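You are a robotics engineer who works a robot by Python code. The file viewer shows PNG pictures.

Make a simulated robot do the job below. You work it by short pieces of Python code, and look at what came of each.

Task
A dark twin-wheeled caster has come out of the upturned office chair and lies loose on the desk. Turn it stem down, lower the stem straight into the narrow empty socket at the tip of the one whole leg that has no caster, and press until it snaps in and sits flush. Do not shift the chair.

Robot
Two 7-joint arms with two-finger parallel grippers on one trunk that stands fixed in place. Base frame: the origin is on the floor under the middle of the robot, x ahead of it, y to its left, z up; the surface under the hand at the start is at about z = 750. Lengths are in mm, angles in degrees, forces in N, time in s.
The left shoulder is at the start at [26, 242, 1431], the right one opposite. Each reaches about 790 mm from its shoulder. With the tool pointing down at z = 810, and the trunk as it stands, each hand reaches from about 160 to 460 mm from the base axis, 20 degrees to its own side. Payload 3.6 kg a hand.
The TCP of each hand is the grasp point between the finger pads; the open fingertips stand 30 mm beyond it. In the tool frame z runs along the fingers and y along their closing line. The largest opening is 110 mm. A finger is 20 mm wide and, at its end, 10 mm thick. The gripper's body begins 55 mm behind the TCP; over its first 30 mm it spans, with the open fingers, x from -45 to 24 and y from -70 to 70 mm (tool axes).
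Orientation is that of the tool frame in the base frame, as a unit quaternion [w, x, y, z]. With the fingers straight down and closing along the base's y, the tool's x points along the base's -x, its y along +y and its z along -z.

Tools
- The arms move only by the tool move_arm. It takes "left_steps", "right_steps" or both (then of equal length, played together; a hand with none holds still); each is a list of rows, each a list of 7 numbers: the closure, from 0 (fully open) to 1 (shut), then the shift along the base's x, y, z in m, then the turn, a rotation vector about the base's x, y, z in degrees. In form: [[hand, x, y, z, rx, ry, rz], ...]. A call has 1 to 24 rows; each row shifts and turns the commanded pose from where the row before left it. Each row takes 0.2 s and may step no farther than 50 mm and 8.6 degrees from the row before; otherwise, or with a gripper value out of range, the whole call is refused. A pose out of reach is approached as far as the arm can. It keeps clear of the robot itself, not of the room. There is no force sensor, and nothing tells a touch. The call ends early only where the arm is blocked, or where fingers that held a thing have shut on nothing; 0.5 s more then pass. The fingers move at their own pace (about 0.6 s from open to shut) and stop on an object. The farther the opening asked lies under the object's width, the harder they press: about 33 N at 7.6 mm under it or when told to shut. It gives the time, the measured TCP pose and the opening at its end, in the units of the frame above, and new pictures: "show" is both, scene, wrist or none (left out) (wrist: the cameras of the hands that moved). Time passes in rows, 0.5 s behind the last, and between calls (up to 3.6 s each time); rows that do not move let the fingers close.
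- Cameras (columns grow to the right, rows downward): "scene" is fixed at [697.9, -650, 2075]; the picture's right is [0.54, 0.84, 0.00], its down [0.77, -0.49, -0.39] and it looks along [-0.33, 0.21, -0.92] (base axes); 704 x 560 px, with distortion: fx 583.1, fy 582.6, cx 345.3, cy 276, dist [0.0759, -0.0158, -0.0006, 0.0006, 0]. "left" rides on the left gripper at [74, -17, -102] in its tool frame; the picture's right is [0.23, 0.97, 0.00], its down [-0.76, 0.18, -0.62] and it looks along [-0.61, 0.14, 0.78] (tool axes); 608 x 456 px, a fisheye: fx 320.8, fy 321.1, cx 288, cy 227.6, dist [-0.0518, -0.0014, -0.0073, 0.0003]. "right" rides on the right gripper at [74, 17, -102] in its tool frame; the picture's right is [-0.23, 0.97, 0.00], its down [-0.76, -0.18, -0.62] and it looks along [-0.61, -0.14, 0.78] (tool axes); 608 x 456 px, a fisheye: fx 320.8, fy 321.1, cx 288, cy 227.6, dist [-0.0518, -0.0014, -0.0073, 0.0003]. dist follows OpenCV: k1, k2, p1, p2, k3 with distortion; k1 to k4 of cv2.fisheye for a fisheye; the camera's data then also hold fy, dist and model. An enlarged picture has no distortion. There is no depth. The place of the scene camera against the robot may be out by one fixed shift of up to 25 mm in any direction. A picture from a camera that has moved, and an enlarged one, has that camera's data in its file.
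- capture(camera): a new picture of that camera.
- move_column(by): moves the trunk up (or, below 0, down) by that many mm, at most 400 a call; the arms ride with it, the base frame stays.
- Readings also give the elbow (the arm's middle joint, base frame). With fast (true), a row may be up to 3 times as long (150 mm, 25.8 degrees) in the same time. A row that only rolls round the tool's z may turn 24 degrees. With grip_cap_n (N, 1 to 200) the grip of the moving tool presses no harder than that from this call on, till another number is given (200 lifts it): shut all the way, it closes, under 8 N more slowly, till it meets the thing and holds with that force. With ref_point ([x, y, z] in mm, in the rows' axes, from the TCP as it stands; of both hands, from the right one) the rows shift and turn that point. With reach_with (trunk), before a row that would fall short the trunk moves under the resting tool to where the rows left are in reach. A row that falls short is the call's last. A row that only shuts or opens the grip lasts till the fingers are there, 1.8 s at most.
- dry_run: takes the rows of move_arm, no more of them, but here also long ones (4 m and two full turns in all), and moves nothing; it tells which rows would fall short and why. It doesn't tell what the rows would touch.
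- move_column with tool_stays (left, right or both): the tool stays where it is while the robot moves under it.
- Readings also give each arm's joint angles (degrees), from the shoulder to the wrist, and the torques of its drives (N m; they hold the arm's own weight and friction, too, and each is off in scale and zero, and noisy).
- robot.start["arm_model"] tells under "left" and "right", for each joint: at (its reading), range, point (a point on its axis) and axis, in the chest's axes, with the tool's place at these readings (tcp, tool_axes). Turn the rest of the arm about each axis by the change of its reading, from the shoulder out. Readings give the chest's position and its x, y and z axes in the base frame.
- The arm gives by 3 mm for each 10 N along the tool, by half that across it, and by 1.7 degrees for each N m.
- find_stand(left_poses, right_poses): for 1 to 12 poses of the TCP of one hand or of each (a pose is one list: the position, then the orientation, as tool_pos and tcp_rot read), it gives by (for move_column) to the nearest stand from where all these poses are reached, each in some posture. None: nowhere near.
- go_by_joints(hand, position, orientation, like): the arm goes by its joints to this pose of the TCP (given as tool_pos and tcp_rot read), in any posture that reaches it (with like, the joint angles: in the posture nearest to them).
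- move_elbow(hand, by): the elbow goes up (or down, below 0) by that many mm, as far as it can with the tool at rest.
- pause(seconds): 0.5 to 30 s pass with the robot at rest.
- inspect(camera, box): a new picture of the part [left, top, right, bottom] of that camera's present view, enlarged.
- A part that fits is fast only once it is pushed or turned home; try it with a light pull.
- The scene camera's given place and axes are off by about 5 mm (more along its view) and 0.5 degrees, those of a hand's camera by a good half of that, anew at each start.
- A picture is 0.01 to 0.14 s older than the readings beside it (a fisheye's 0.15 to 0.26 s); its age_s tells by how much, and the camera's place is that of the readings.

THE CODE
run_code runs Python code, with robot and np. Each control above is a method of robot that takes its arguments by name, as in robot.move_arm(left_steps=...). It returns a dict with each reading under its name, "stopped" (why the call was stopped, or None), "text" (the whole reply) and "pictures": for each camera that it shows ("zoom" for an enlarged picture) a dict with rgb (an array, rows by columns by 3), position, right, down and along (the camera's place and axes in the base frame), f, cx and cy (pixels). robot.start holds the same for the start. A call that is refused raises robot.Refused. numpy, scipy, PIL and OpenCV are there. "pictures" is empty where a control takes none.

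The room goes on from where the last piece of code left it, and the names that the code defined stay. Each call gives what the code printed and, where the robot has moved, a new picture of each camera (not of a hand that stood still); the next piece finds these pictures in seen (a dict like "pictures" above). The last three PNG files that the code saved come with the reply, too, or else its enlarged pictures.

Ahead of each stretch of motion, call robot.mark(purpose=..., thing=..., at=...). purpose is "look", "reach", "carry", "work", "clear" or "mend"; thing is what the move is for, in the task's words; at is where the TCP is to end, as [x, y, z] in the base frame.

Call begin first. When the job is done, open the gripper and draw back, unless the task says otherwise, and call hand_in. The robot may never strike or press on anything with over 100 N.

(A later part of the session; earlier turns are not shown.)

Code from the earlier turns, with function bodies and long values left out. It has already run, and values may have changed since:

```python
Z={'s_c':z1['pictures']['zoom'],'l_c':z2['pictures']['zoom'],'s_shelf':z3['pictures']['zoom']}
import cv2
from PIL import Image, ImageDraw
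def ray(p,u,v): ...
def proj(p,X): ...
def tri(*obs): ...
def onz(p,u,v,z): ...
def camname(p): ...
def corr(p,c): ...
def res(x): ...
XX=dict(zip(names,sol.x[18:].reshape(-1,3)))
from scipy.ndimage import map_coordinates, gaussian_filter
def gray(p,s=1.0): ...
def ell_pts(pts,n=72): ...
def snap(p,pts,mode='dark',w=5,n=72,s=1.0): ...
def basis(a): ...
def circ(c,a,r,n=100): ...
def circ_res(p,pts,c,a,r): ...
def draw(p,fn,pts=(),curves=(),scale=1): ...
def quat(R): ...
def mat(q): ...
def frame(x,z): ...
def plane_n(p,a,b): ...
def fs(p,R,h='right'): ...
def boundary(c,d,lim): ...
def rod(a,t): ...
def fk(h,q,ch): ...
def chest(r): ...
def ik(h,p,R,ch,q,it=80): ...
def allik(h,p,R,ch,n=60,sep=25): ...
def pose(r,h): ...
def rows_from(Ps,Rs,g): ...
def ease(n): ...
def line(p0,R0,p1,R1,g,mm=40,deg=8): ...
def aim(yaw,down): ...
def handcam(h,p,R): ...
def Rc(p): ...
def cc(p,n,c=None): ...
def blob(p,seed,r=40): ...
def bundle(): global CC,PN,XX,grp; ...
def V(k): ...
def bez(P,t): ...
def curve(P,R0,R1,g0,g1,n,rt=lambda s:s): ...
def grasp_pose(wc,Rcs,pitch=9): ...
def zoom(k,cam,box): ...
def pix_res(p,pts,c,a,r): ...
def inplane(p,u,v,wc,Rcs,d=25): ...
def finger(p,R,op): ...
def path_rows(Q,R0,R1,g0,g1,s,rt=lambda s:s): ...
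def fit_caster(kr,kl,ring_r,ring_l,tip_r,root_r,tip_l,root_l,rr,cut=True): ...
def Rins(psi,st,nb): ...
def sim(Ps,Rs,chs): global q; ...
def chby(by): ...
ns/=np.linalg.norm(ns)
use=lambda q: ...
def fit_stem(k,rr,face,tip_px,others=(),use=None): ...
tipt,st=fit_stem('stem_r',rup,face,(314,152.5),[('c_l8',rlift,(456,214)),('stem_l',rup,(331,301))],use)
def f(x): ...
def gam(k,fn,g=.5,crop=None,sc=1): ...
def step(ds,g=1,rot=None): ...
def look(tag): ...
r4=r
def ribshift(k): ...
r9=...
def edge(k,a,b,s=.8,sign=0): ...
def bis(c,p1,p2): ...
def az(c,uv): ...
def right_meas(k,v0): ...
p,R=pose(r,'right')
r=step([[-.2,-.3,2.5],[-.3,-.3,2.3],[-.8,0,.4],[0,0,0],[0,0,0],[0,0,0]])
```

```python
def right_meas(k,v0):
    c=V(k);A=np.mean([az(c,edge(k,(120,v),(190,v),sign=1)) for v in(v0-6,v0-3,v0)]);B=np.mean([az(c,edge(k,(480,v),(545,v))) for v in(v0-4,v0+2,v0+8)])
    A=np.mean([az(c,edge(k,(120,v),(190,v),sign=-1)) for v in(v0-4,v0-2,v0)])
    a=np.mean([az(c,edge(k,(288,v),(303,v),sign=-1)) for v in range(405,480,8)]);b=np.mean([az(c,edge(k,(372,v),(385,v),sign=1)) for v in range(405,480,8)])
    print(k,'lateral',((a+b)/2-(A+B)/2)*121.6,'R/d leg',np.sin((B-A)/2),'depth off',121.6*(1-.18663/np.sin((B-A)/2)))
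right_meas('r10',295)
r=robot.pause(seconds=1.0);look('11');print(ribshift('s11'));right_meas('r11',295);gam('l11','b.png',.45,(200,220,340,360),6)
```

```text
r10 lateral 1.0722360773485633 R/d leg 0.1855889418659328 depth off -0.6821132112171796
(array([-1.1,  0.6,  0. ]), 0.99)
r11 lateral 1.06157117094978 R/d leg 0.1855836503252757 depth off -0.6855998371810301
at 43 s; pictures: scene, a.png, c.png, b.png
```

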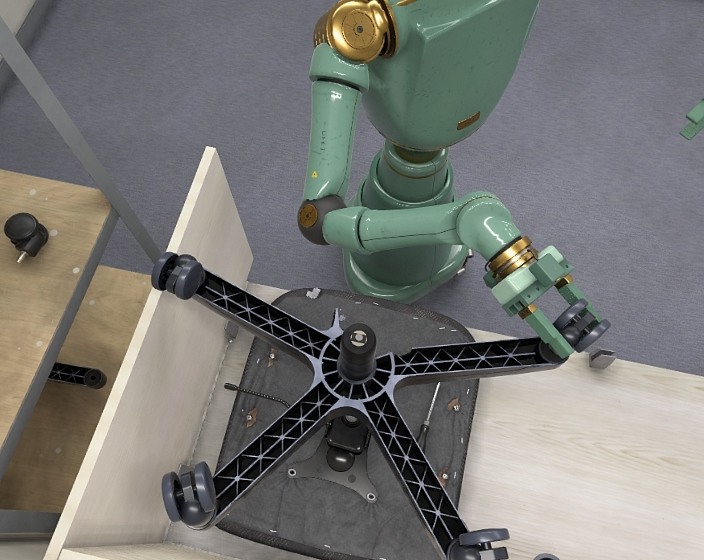

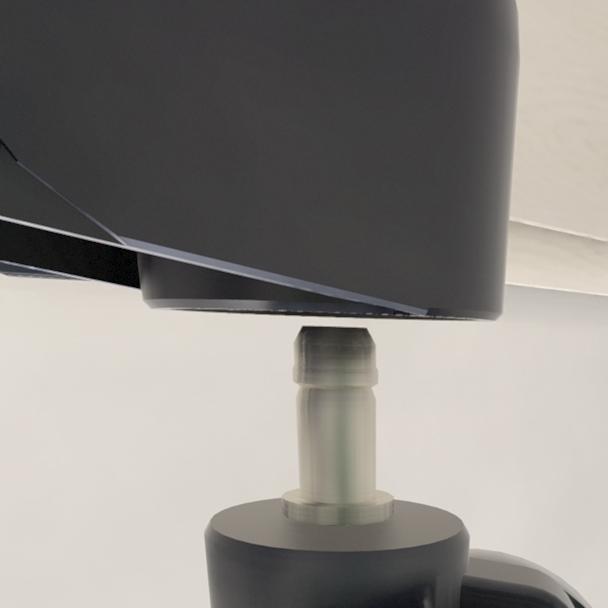

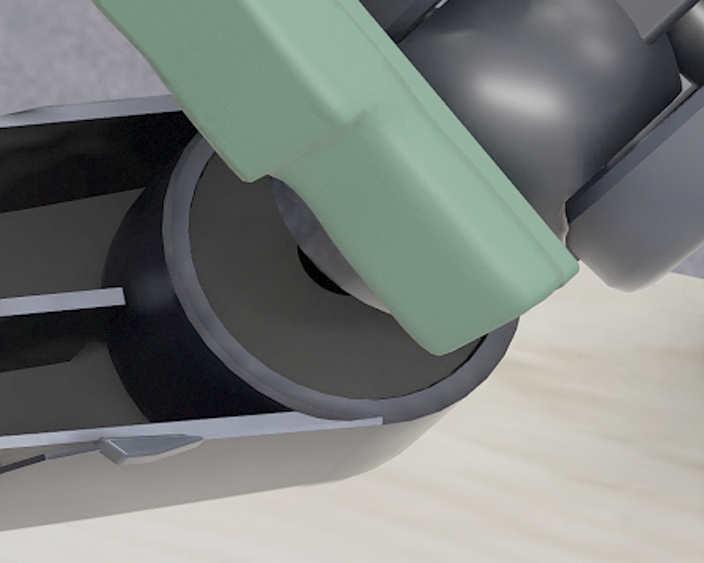

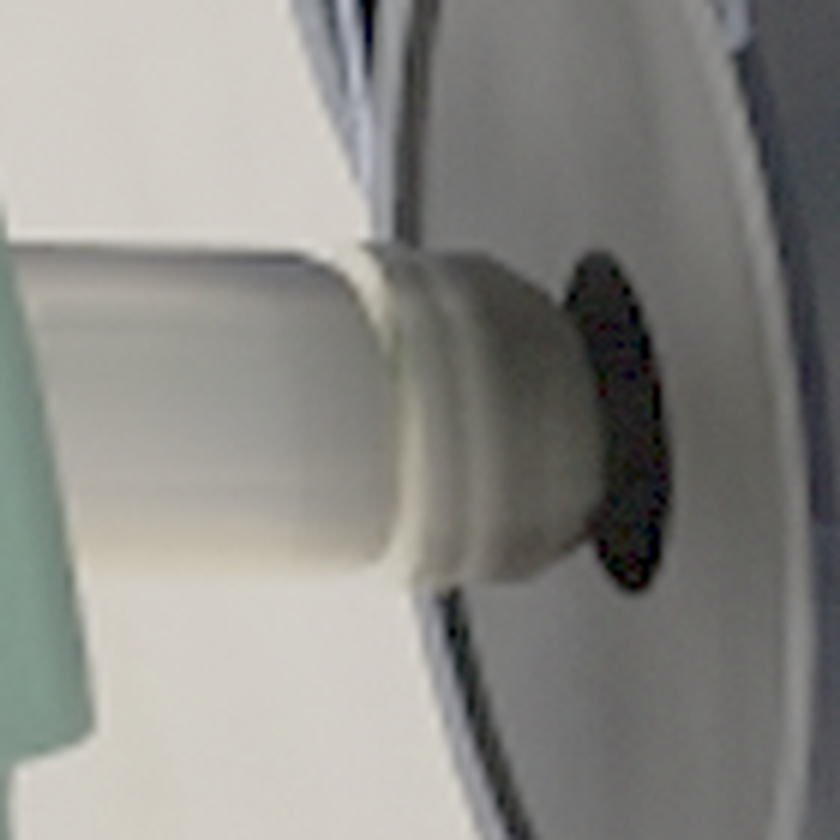

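```python
p,R=pose(r,'right')
robot.mark(purpose='carry',thing='caster stem, into the empty socket',at=(p+[.65,-1.06,-1.2]).tolist())
r=step([np.array([.35,-.55,0])-ns*.6,np.array([.3,-.5,0])-ns*.6])
r=robot.pause(seconds=.8);look('12');print(ribshift('s12'),r['right_joint torques']);right_meas('r12',305);gam('l12','b.png',.45,(200,220,340,360),6)
```

```text
None 43.9 [ 636.9 -256.4 1298.9] dir [ 0.019 -0.027 -0.999] open 66.6 [15.04, 3.37, 7.42, 2.87, -0.57, 0.62, -0.13]
(array([-1.1,  0.6,  0. ]), 0.99) [15.61, 2.64, 7.42, 3.0, -0.52, 0.53, -0.12]
r12 lateral 0.1578158845013833 R/d leg 0.1859686786135568 depth off -0.4324205623818912
at 45 s; pictures: scene, a.png, c.png, b.png
```

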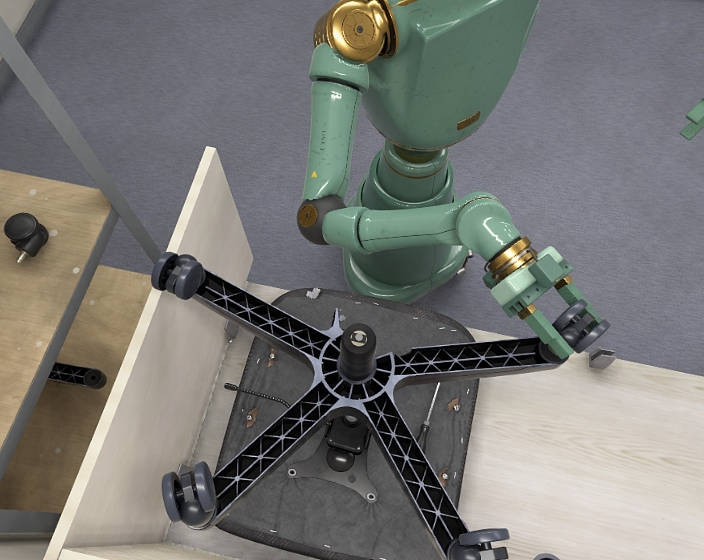

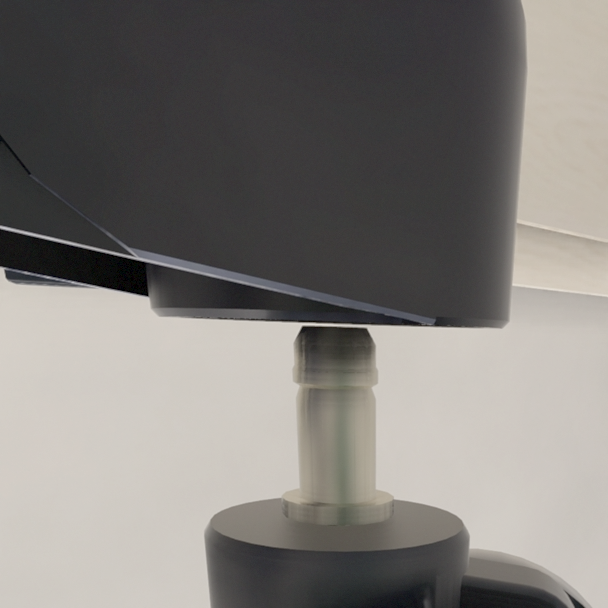

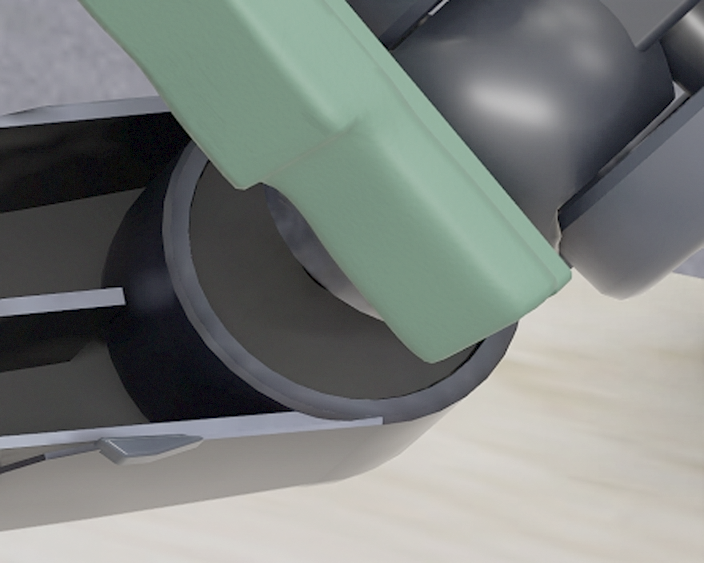

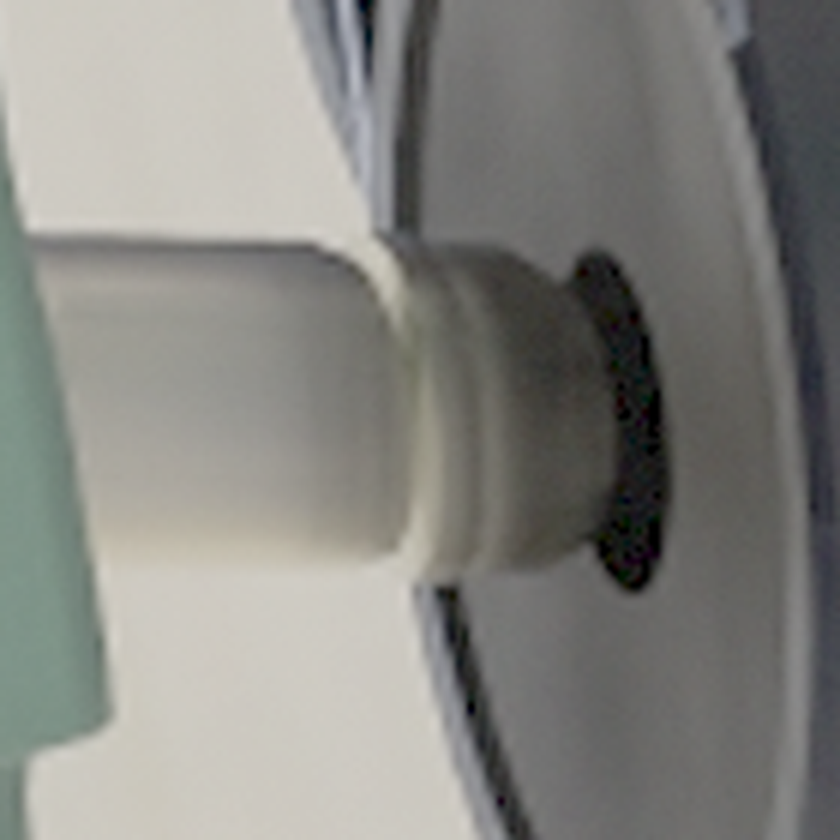

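```python
p,R=pose(r,'right')
robot.mark(purpose='carry',thing='caster stem, into the empty socket',at=(p+[.5,-.15,0]-ns*5.5).tolist())
r=step([np.array([.45,-.15,0])-ns*.2,-ns*.4,-ns*.6,-ns*.9,-ns*1.5,-ns*1.9])
r=robot.pause(seconds=.5);look('13');print(ribshift('s13'),r['right_joint torques']);right_meas('r13',312)
```

```text
None 46.2 [ 637.2 -257.4 1292.9] dir [ 0.017 -0.027 -0.999] open 66.6 [15.09, 2.57, 7.4, 3.02, -0.49, 0.45, -0.11]
(array([-0.7,  0.4,  0. ]), 1.0) [15.63, 2.87, 7.5, 3.07, -0.51, 0.56, -0.1]
r13 lateral -0.6331187214603963 R/d leg 0.18375746589800324 depth off -1.900875945887752
at 47 s; pictures: scene, right, a.png, b.png, c.png
```

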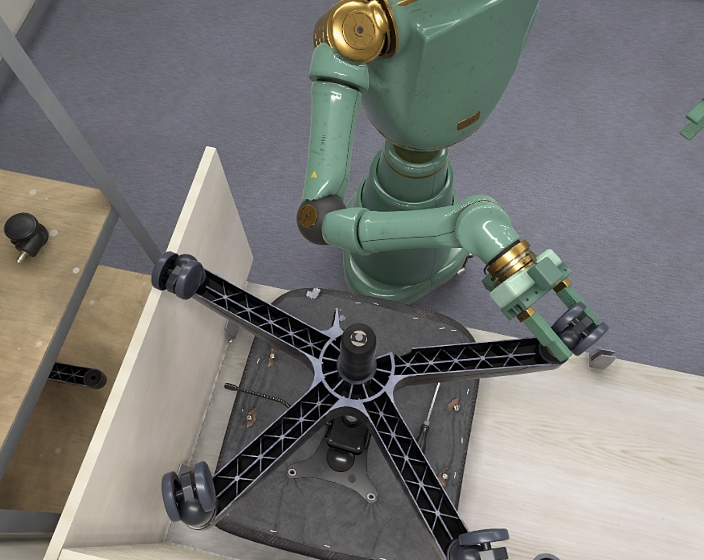

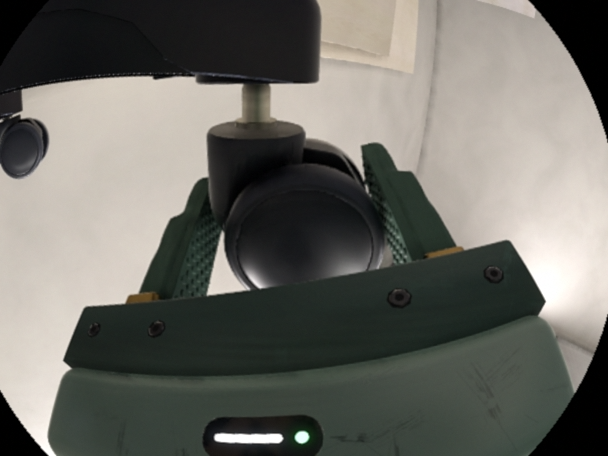

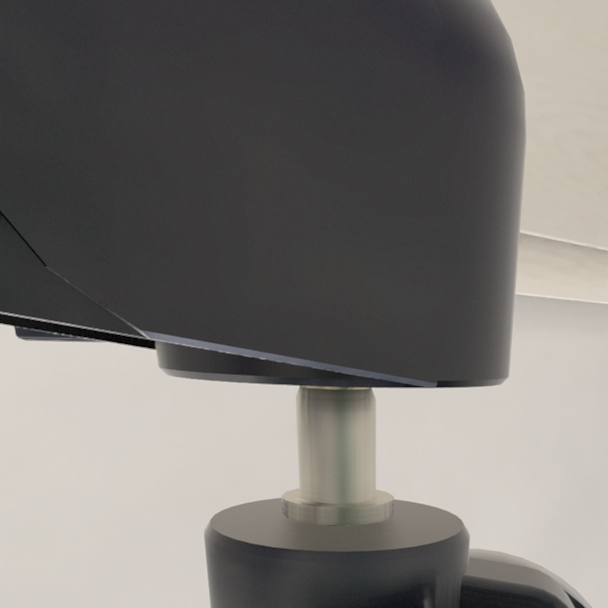

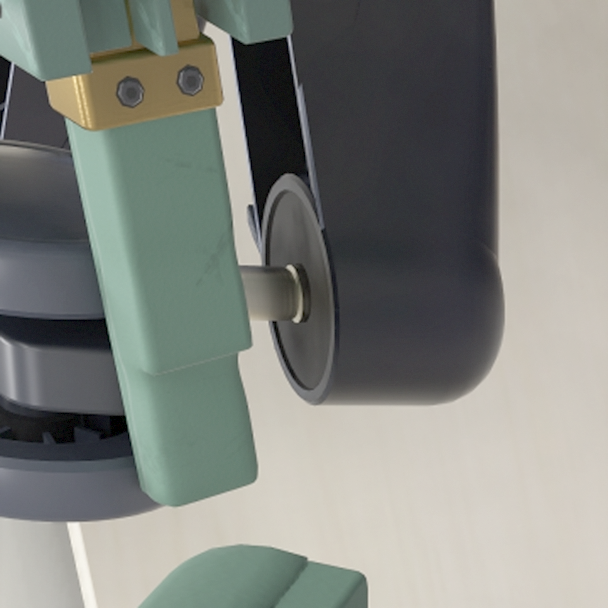

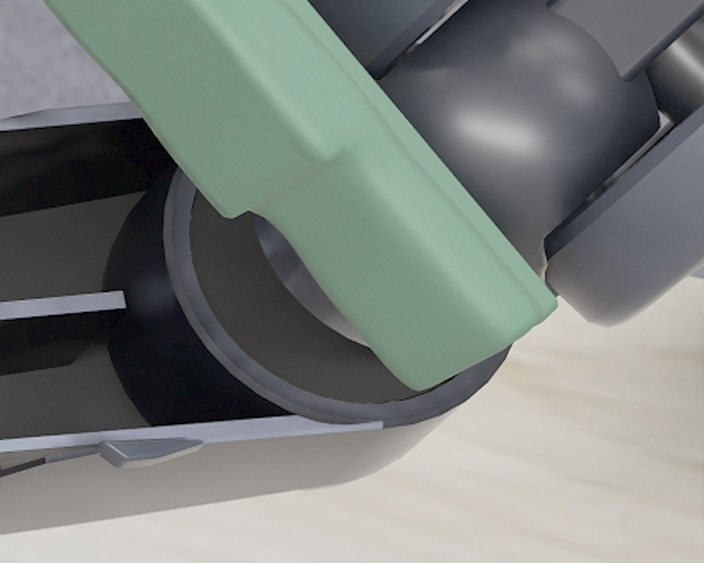

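```python
r13=r;tq0=np.array([15.4,2.75,7.45,3.03,-.52,.54,-.11])
def force(r):
    q=np.array(r['right_joint angles']);p,R,pts,axs=fk('right',q,chest(r));c=p+R@(tipt-st*15)
    J=np.cross(axs,(c-pts)/1000);dt=np.array(r['right_joint torques'])-tq0;w=1/np.array([.6,.6,.4,.4,.12,.12,.08])
    F=np.linalg.lstsq(J*w[:,None],-dt*w,rcond=None)[0];return F.round(1)
print(force(r4),force(r9),force(r13))
p,R=pose(r,'right')
robot.mark(purpose='work',thing='caster stem, press into the socket',at=(p-ns*16).tolist())
r=step([-ns*d for d in(1.5,2.5,2.5,2.5,2,2,1.5,1.5)])
r=robot.pause(seconds=.5);r14=r;look('14');print(ribshift('s14'),r['right_joint torques'],force(r),r['right_tool_pos'])
```

```text
[ 2.3 -0.1 11.3] [ 0.8 -0.5  6.7] [ 0.1 -0.  -0.2]
None 48.5 [ 637.8 -257.5 1278.1] dir [ 0.021 -0.026 -0.999] open 66.6 [14.53, 3.31, 7.44, 2.68, -0.44, 0.32, -0.11]
(array([-0.2,  0.1,  0. ]), 0.99) [14.58, 3.11, 7.28, 2.64, -0.49, 0.28, -0.12] [0.9 0.9 1.1] [637.8, -257.5, 1278.0]
at 49 s; pictures: scene, right, a.png, b.png, c.png
```

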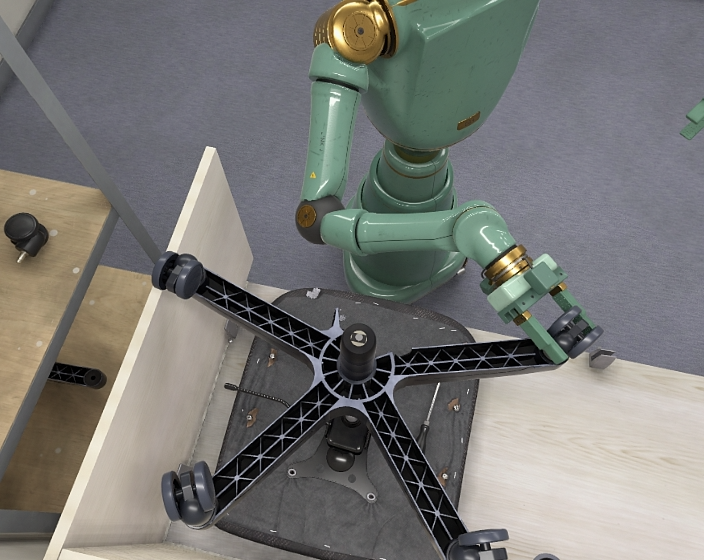

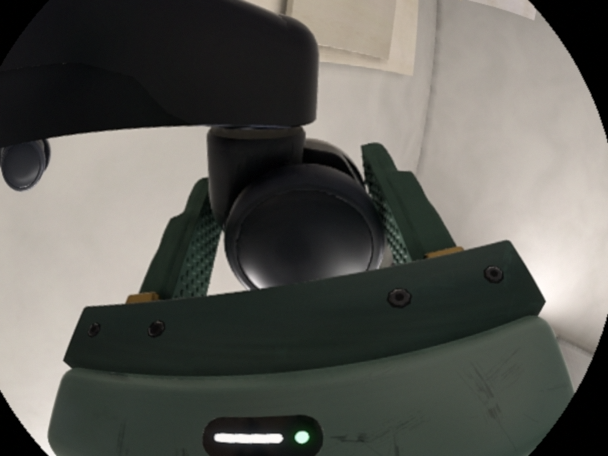

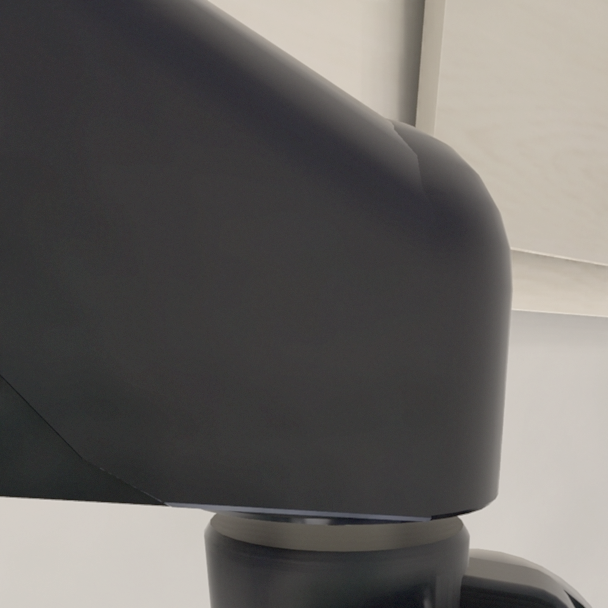

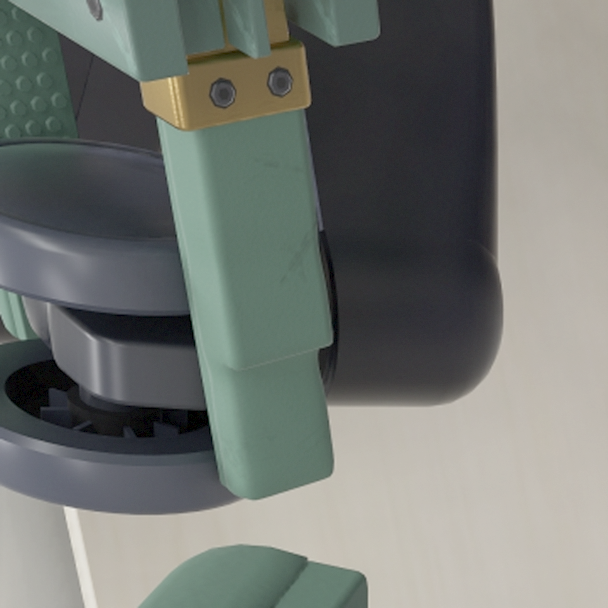

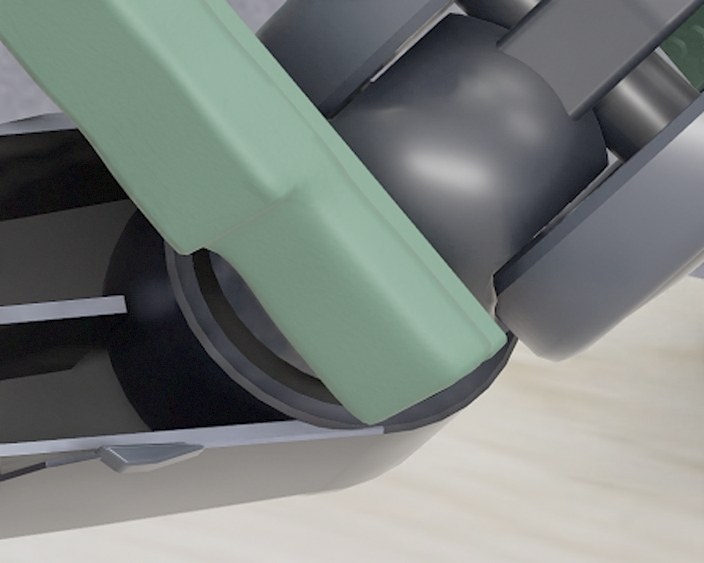

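```python
zoom('ref_r','right',[0,115,70,200]);gam('ref_r','a.png',.5)
zoom('gap14','right',[195,75,325,185]);gam('gap14','b.png',.5)
r_=robot.capture(camera='left');Image.fromarray(r_['pictures']['left']['rgb']).save('c.png')
```

```text
at 49 s; pictures: a.png, b.png, c.png
```

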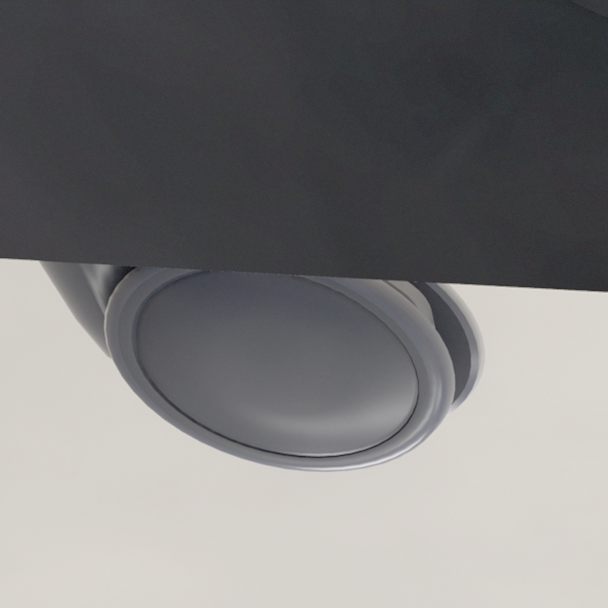

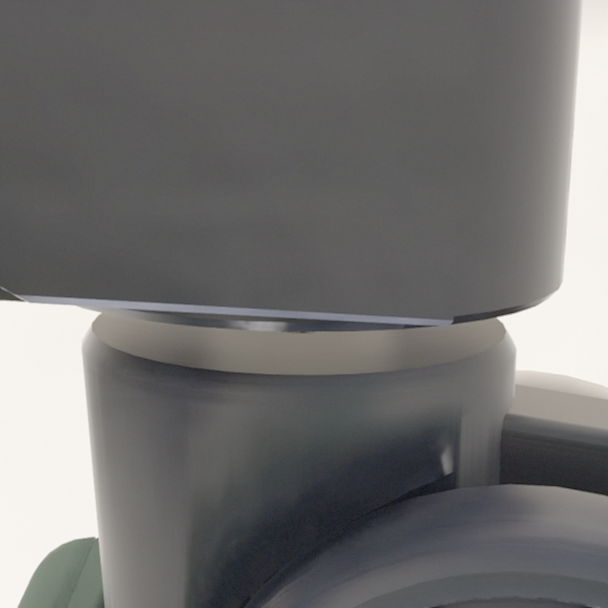

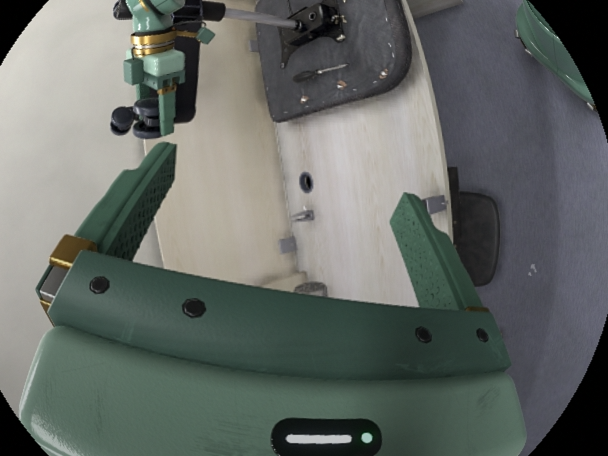

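```python
def gapm(k,vr,vb):
    c=V(k);out=[]
    for (v0,v1),rad in((vr,21.7),(vb,18.06)):
        uv=edge(k,(300,v0),(300,v1));o,d=ray(c,*uv);h=d@ns;out.append((uv[1].round(1),(121.6-rad)*h/np.sqrt(1-h*h)))
    print(k,out,'gap',out[1][1]-out[0][1])
gapm('gap14',(327,345),(360,390))
p,R=pose(r,'right')
robot.mark(purpose='work',thing='caster, press home in the socket',at=(p-ns*3).tolist())
r=step([-ns*d for d in(1.5,2,2,2,1.5)])
r=robot.pause(seconds=.5);r15=r;look('15');print(ribshift('s15'),r['right_joint torques'],force(r),r['right_tool_pos'],r['right_opening'])
zoom('gap15','right',[195,75,325,185]);gam('gap15','a.png',.5)
```

```text
gap14 [(np.float64(332.7), np.float64(20.717269333842268)), (np.float64(374.4), np.float64(24.584901643589635))] gap 3.8676323097473677
None 50.2 [ 635.5 -255.  1275. ] dir [ 0.034 -0.028 -0.999] open 66.6 [4.75, 4.59, 2.45, -0.61, 0.9, -1.16, -0.05]
(array([-2.2,  1.4,  0. ]), 1.0) [5.52, 4.29, 2.42, -0.85, 0.83, -1.25, -0.07] [ 4.4  3.2 14.6] [635.3, -255.0, 1275.0] 66.6
at 51 s; pictures: scene, b.png, c.png, a.png
```

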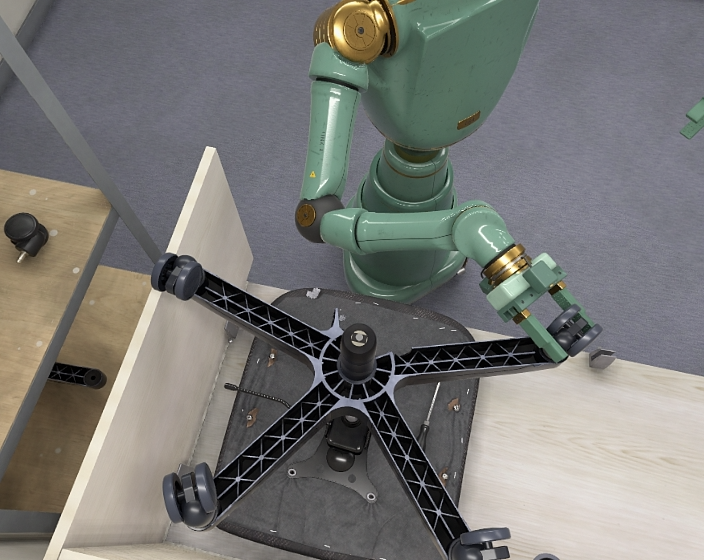

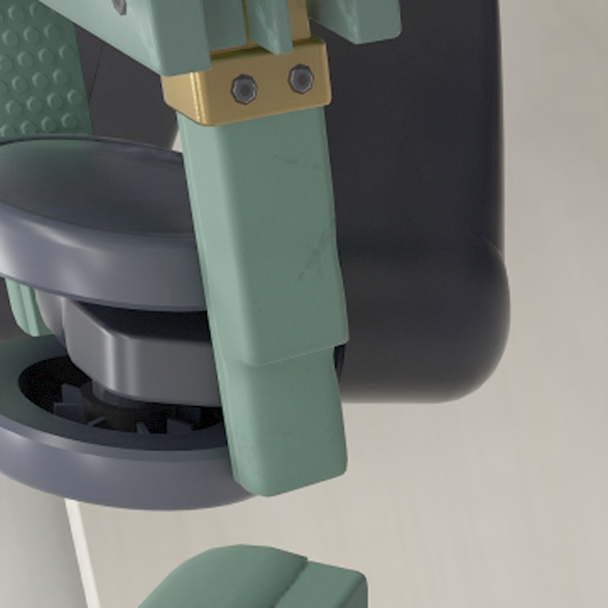

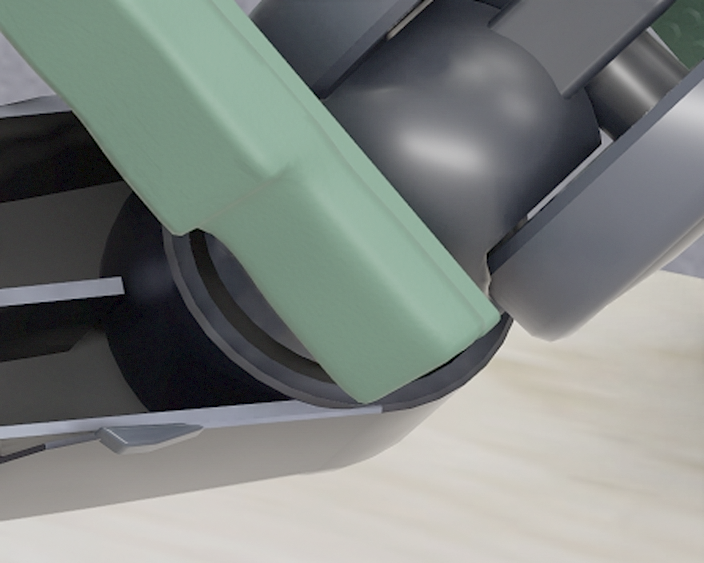

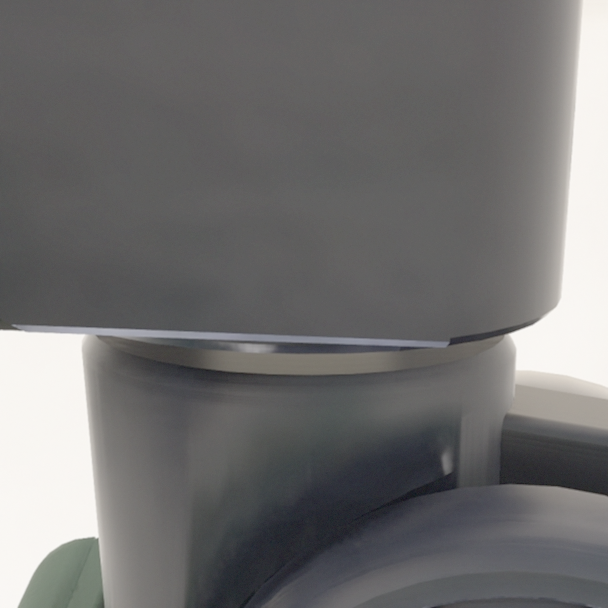

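```python
gapm('gap15',(347,362),(364,390))
gam('cast_r','a.png',.5,(320,220,520,420),4)
zoom('ref_s','scene',[160,465,240,535]);gam('ref_s','b.png',.5)
gam('hand_l','c.png',.6,(345,500,465,580),7)
```

```text
gap15 [(np.float64(353.4), np.float64(23.86678655865747)), (np.float64(374.2), np.float64(26.31509794108241))] gap 2.44831138242494
at 51 s; pictures: a.png, b.png, c.png
```

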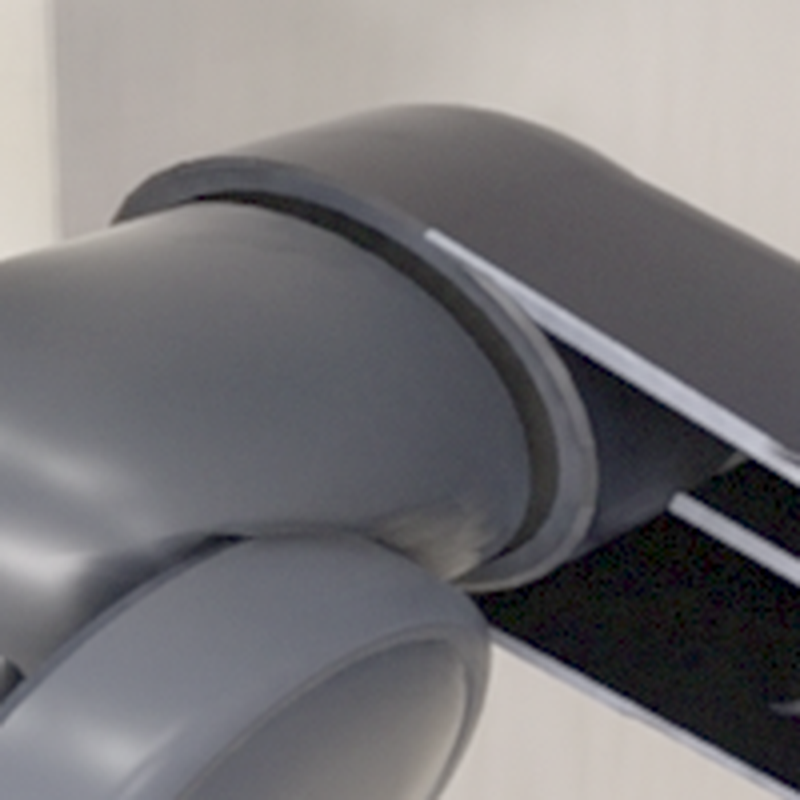

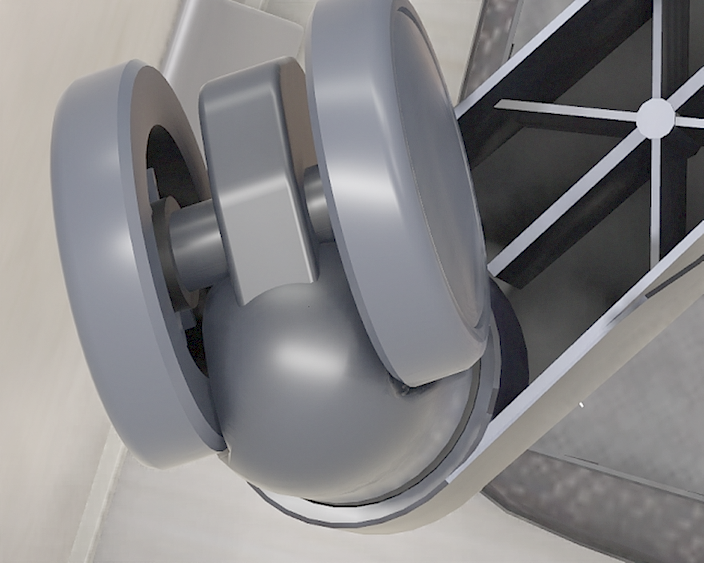

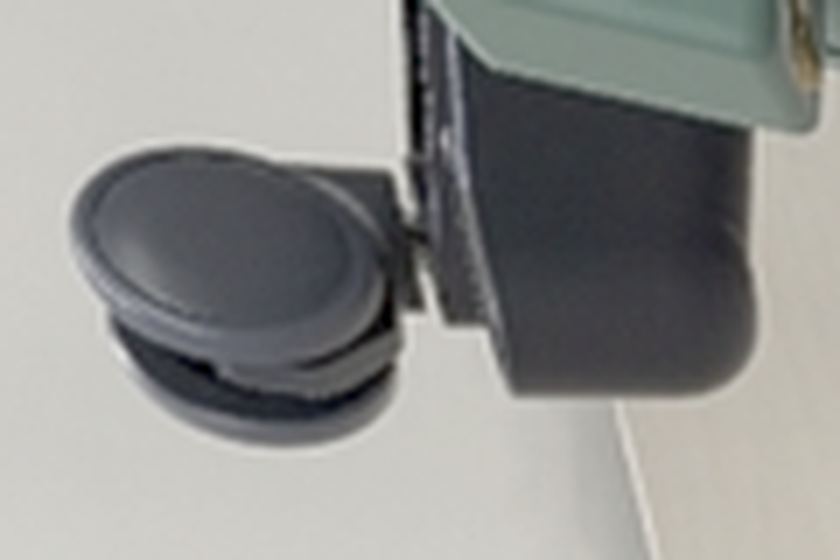

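```python
p,R=pose(r,'right')
robot.mark(purpose='work',thing='caster, press until it snaps in',at=(p-ns*1).tolist())
D=-ns*10.5+np.array([6,0,0])
r=step([D/5]*5,rot=[0,1.4,0])
r=robot.pause(seconds=.6);r16=r;look('16');print(ribshift('s16'),r['right_joint torques'],force(r),r['right_tool_pos'],r['right_opening'])
zoom('gap16','right',[195,75,325,185]);gam('gap16','a.png',.5);gapm('gap16',(347,364),(366,395))
```

```text
None 52.0 [ 639.7 -253.1 1272.4] dir [ 0.03  -0.019 -0.999] open 66.9 [-3.76, 4.87, -2.79, -5.14, 2.01, -3.17, -0.08]
(array([2.4, 2.7, 0. ]), 1.0) [-3.97, 5.13, -2.93, -5.08, 2.02, -3.2, -0.1] [ 7.6  6.4 29.3] [639.7, -253.5, 1272.5] 66.7
gap16 [(np.float64(356.5), np.float64(23.65444190799985)), (np.float64(386.6), np.float64(26.8061240189467))] gap 3.151682110946851
at 53 s; pictures: scene, right, b.png, c.png, a.png
```

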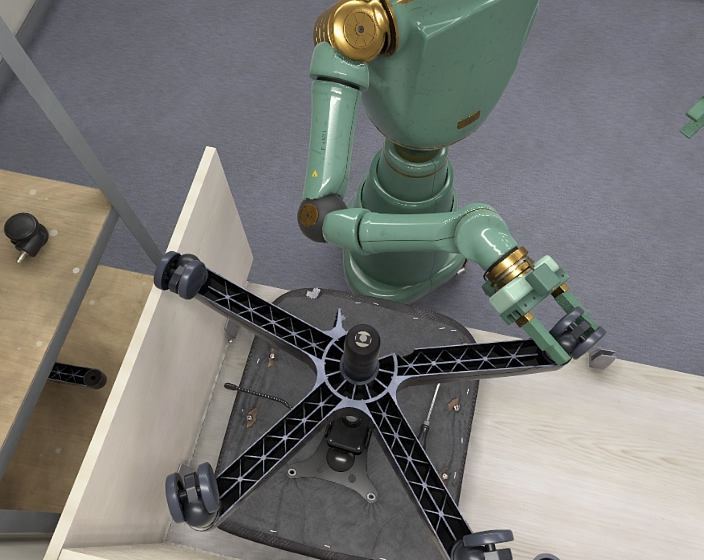

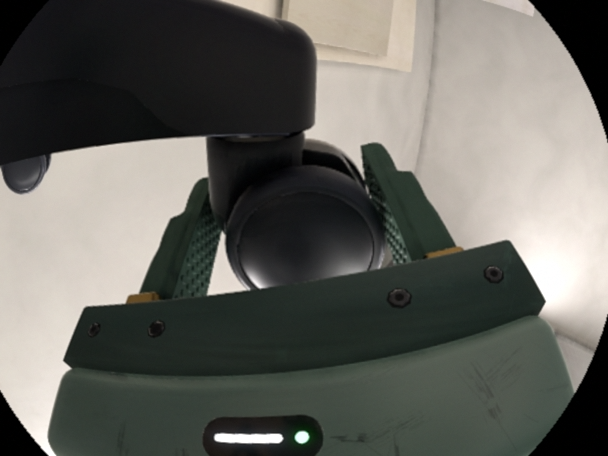

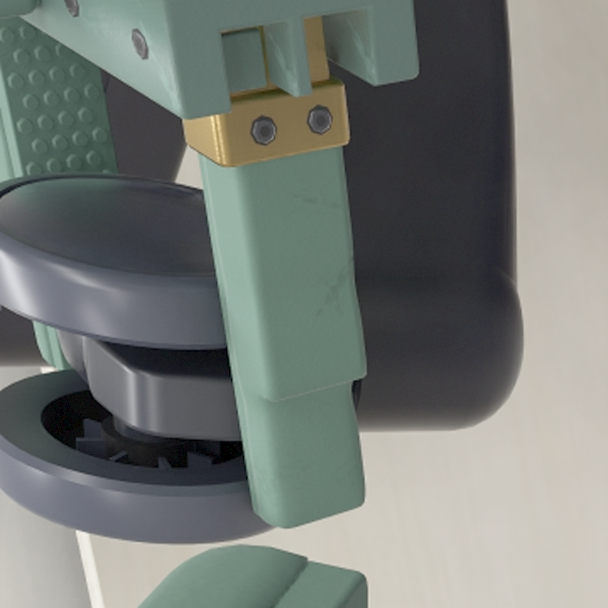

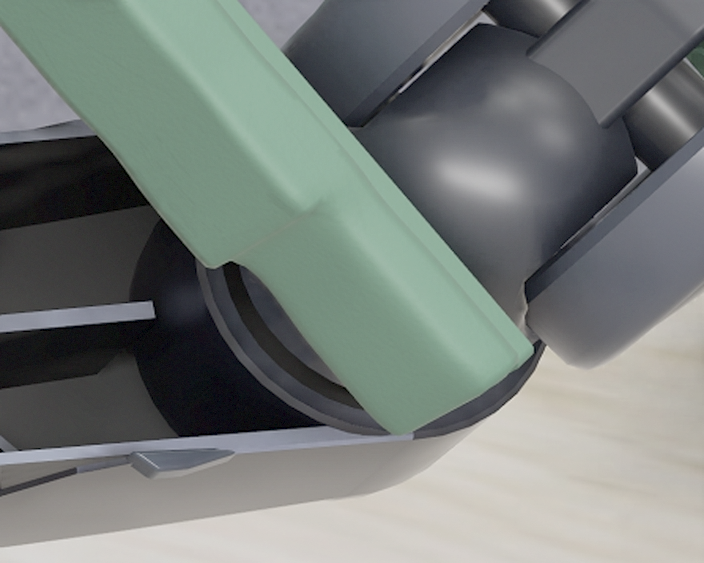

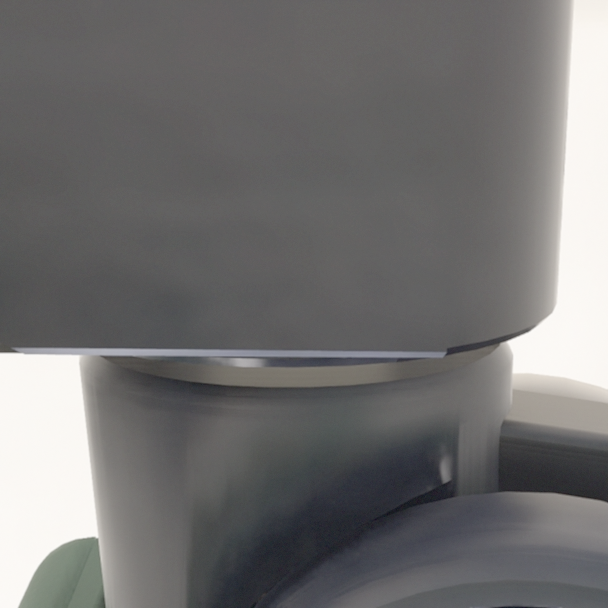

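```python
p,R=pose(r,'right')
robot.mark(purpose='work',thing='caster, light pull to check the snap',at=[637.5,-257,1278])
D2=ns*7.3
rows=[[1]+(-D/4/1000).tolist()+[0,-.35,0]]*4+[[1]+(D2/3/1000).tolist()+[0,0,0]]*3+[[1]+(ns*1.5/1000).tolist()+[0,0,0]]*2
r=robot.move_arm(right_steps=rows);print(r['stopped'])
r=robot.pause(seconds=.6);r17=r;look('17');print(ribshift('s17'),r['right_joint torques'],force(r),r['right_tool_pos'],r['right_opening'])
zoom('gap17','right',[195,75,325,185]);gam('gap17','a.png',.5)
```

```text
None
(array([-0.6,  0.2,  0. ]), 1.0) [18.27, 3.83, 9.23, 4.21, -1.25, 0.55, -0.48] [ 2.6  2.  -4.8] [637.2, -257.3, 1275.6] 66.7
at 55 s; pictures: scene, right, left, b.png, c.png, a.png
```

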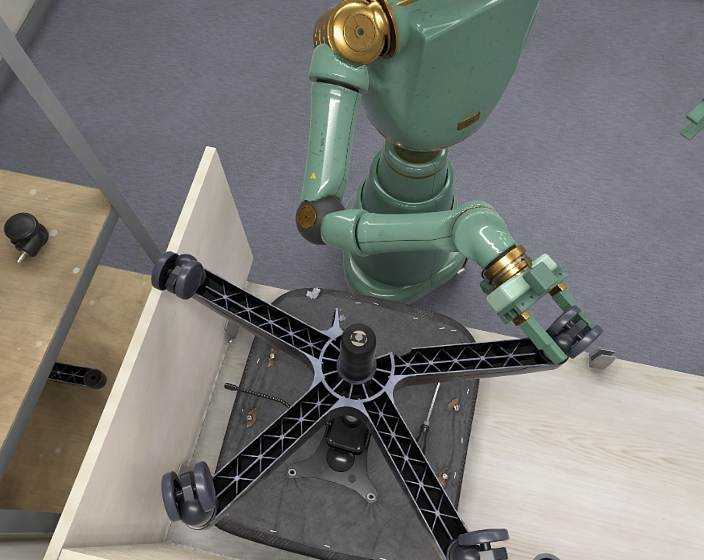

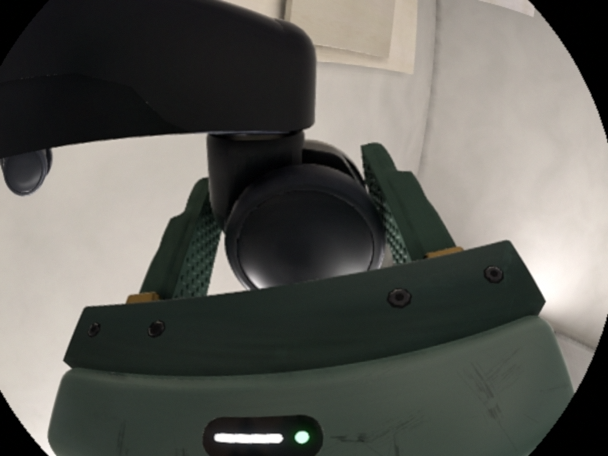

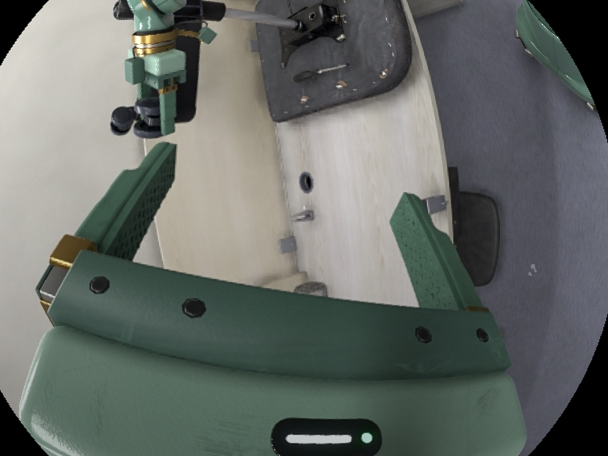

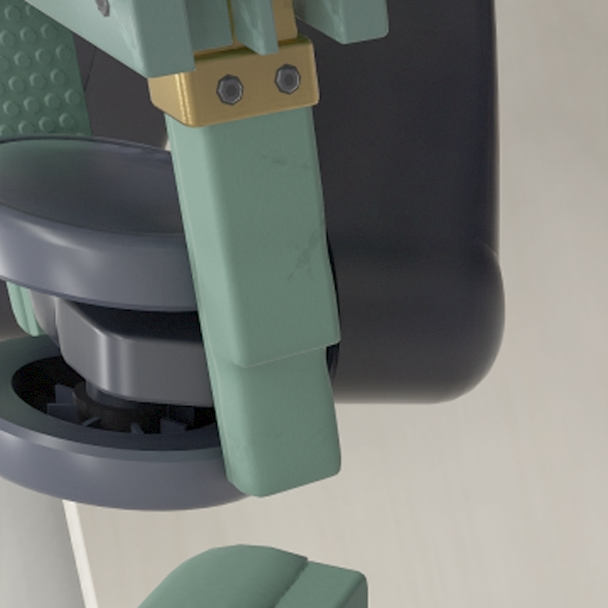

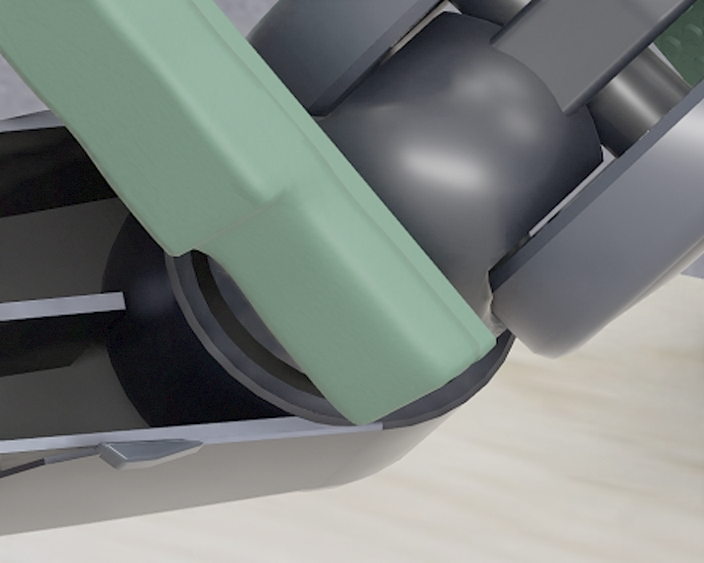

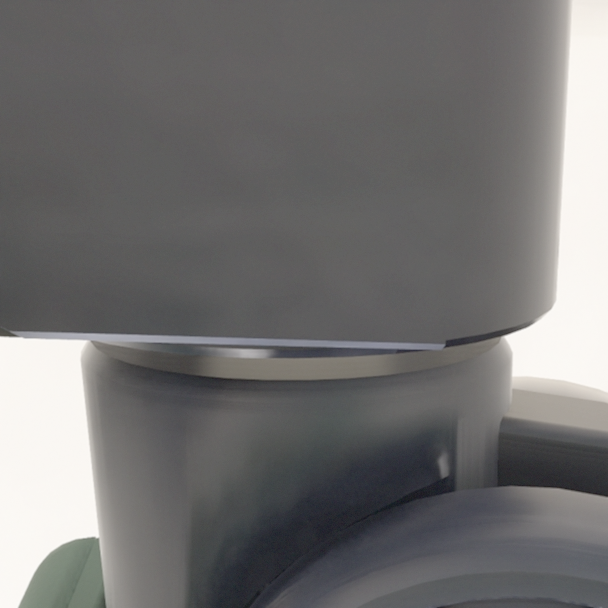

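```python
robot.mark(purpose='work',thing='caster, light pull to check the snap',at=[638,-257,1277])
E=ns*2.6+np.array([.3,.5,0])
r=step([E/2]*2,rot=[.55,0,0])
r=robot.pause(seconds=.7);r18=r;look('18');print(ribshift('s18'),r['right_joint torques'],force(r),r['right_tool_pos'],r['right_opening'])
zoom('gap18','right',[195,75,325,185]);gam('gap18','a.png',.5);gapm('gap17',(353,366),(368,395));gapm('gap18',(353,366),(368,395))
```

```text
None 55.8 [ 638.2 -258.1 1276.7] dir [ 0.015 -0.009 -1.   ] open 66.7 [22.66, 2.77, 10.93, 6.41, -1.62, 1.71, -0.3]
(array([-0.3, -0.5,  0. ]), 0.99) [22.6, 2.15, 11.17, 6.64, -1.63, 1.88, -0.35] [ -0.5  -1.8 -11.8] [638.1, -258.1, 1276.8] 66.7
gap17 [(np.float64(357.6), np.float64(22.421921770184536)), (np.float64(379.4), np.float64(24.885836579237427))] gap 2.4639148090528913
gap18 [(np.float64(355.6), np.float64(22.06144578381603)), (np.float64(377.6), np.float64(24.522687306126947))] gap 2.4612415223109174
at 57 s; pictures: scene, b.png, c.png, a.png
```

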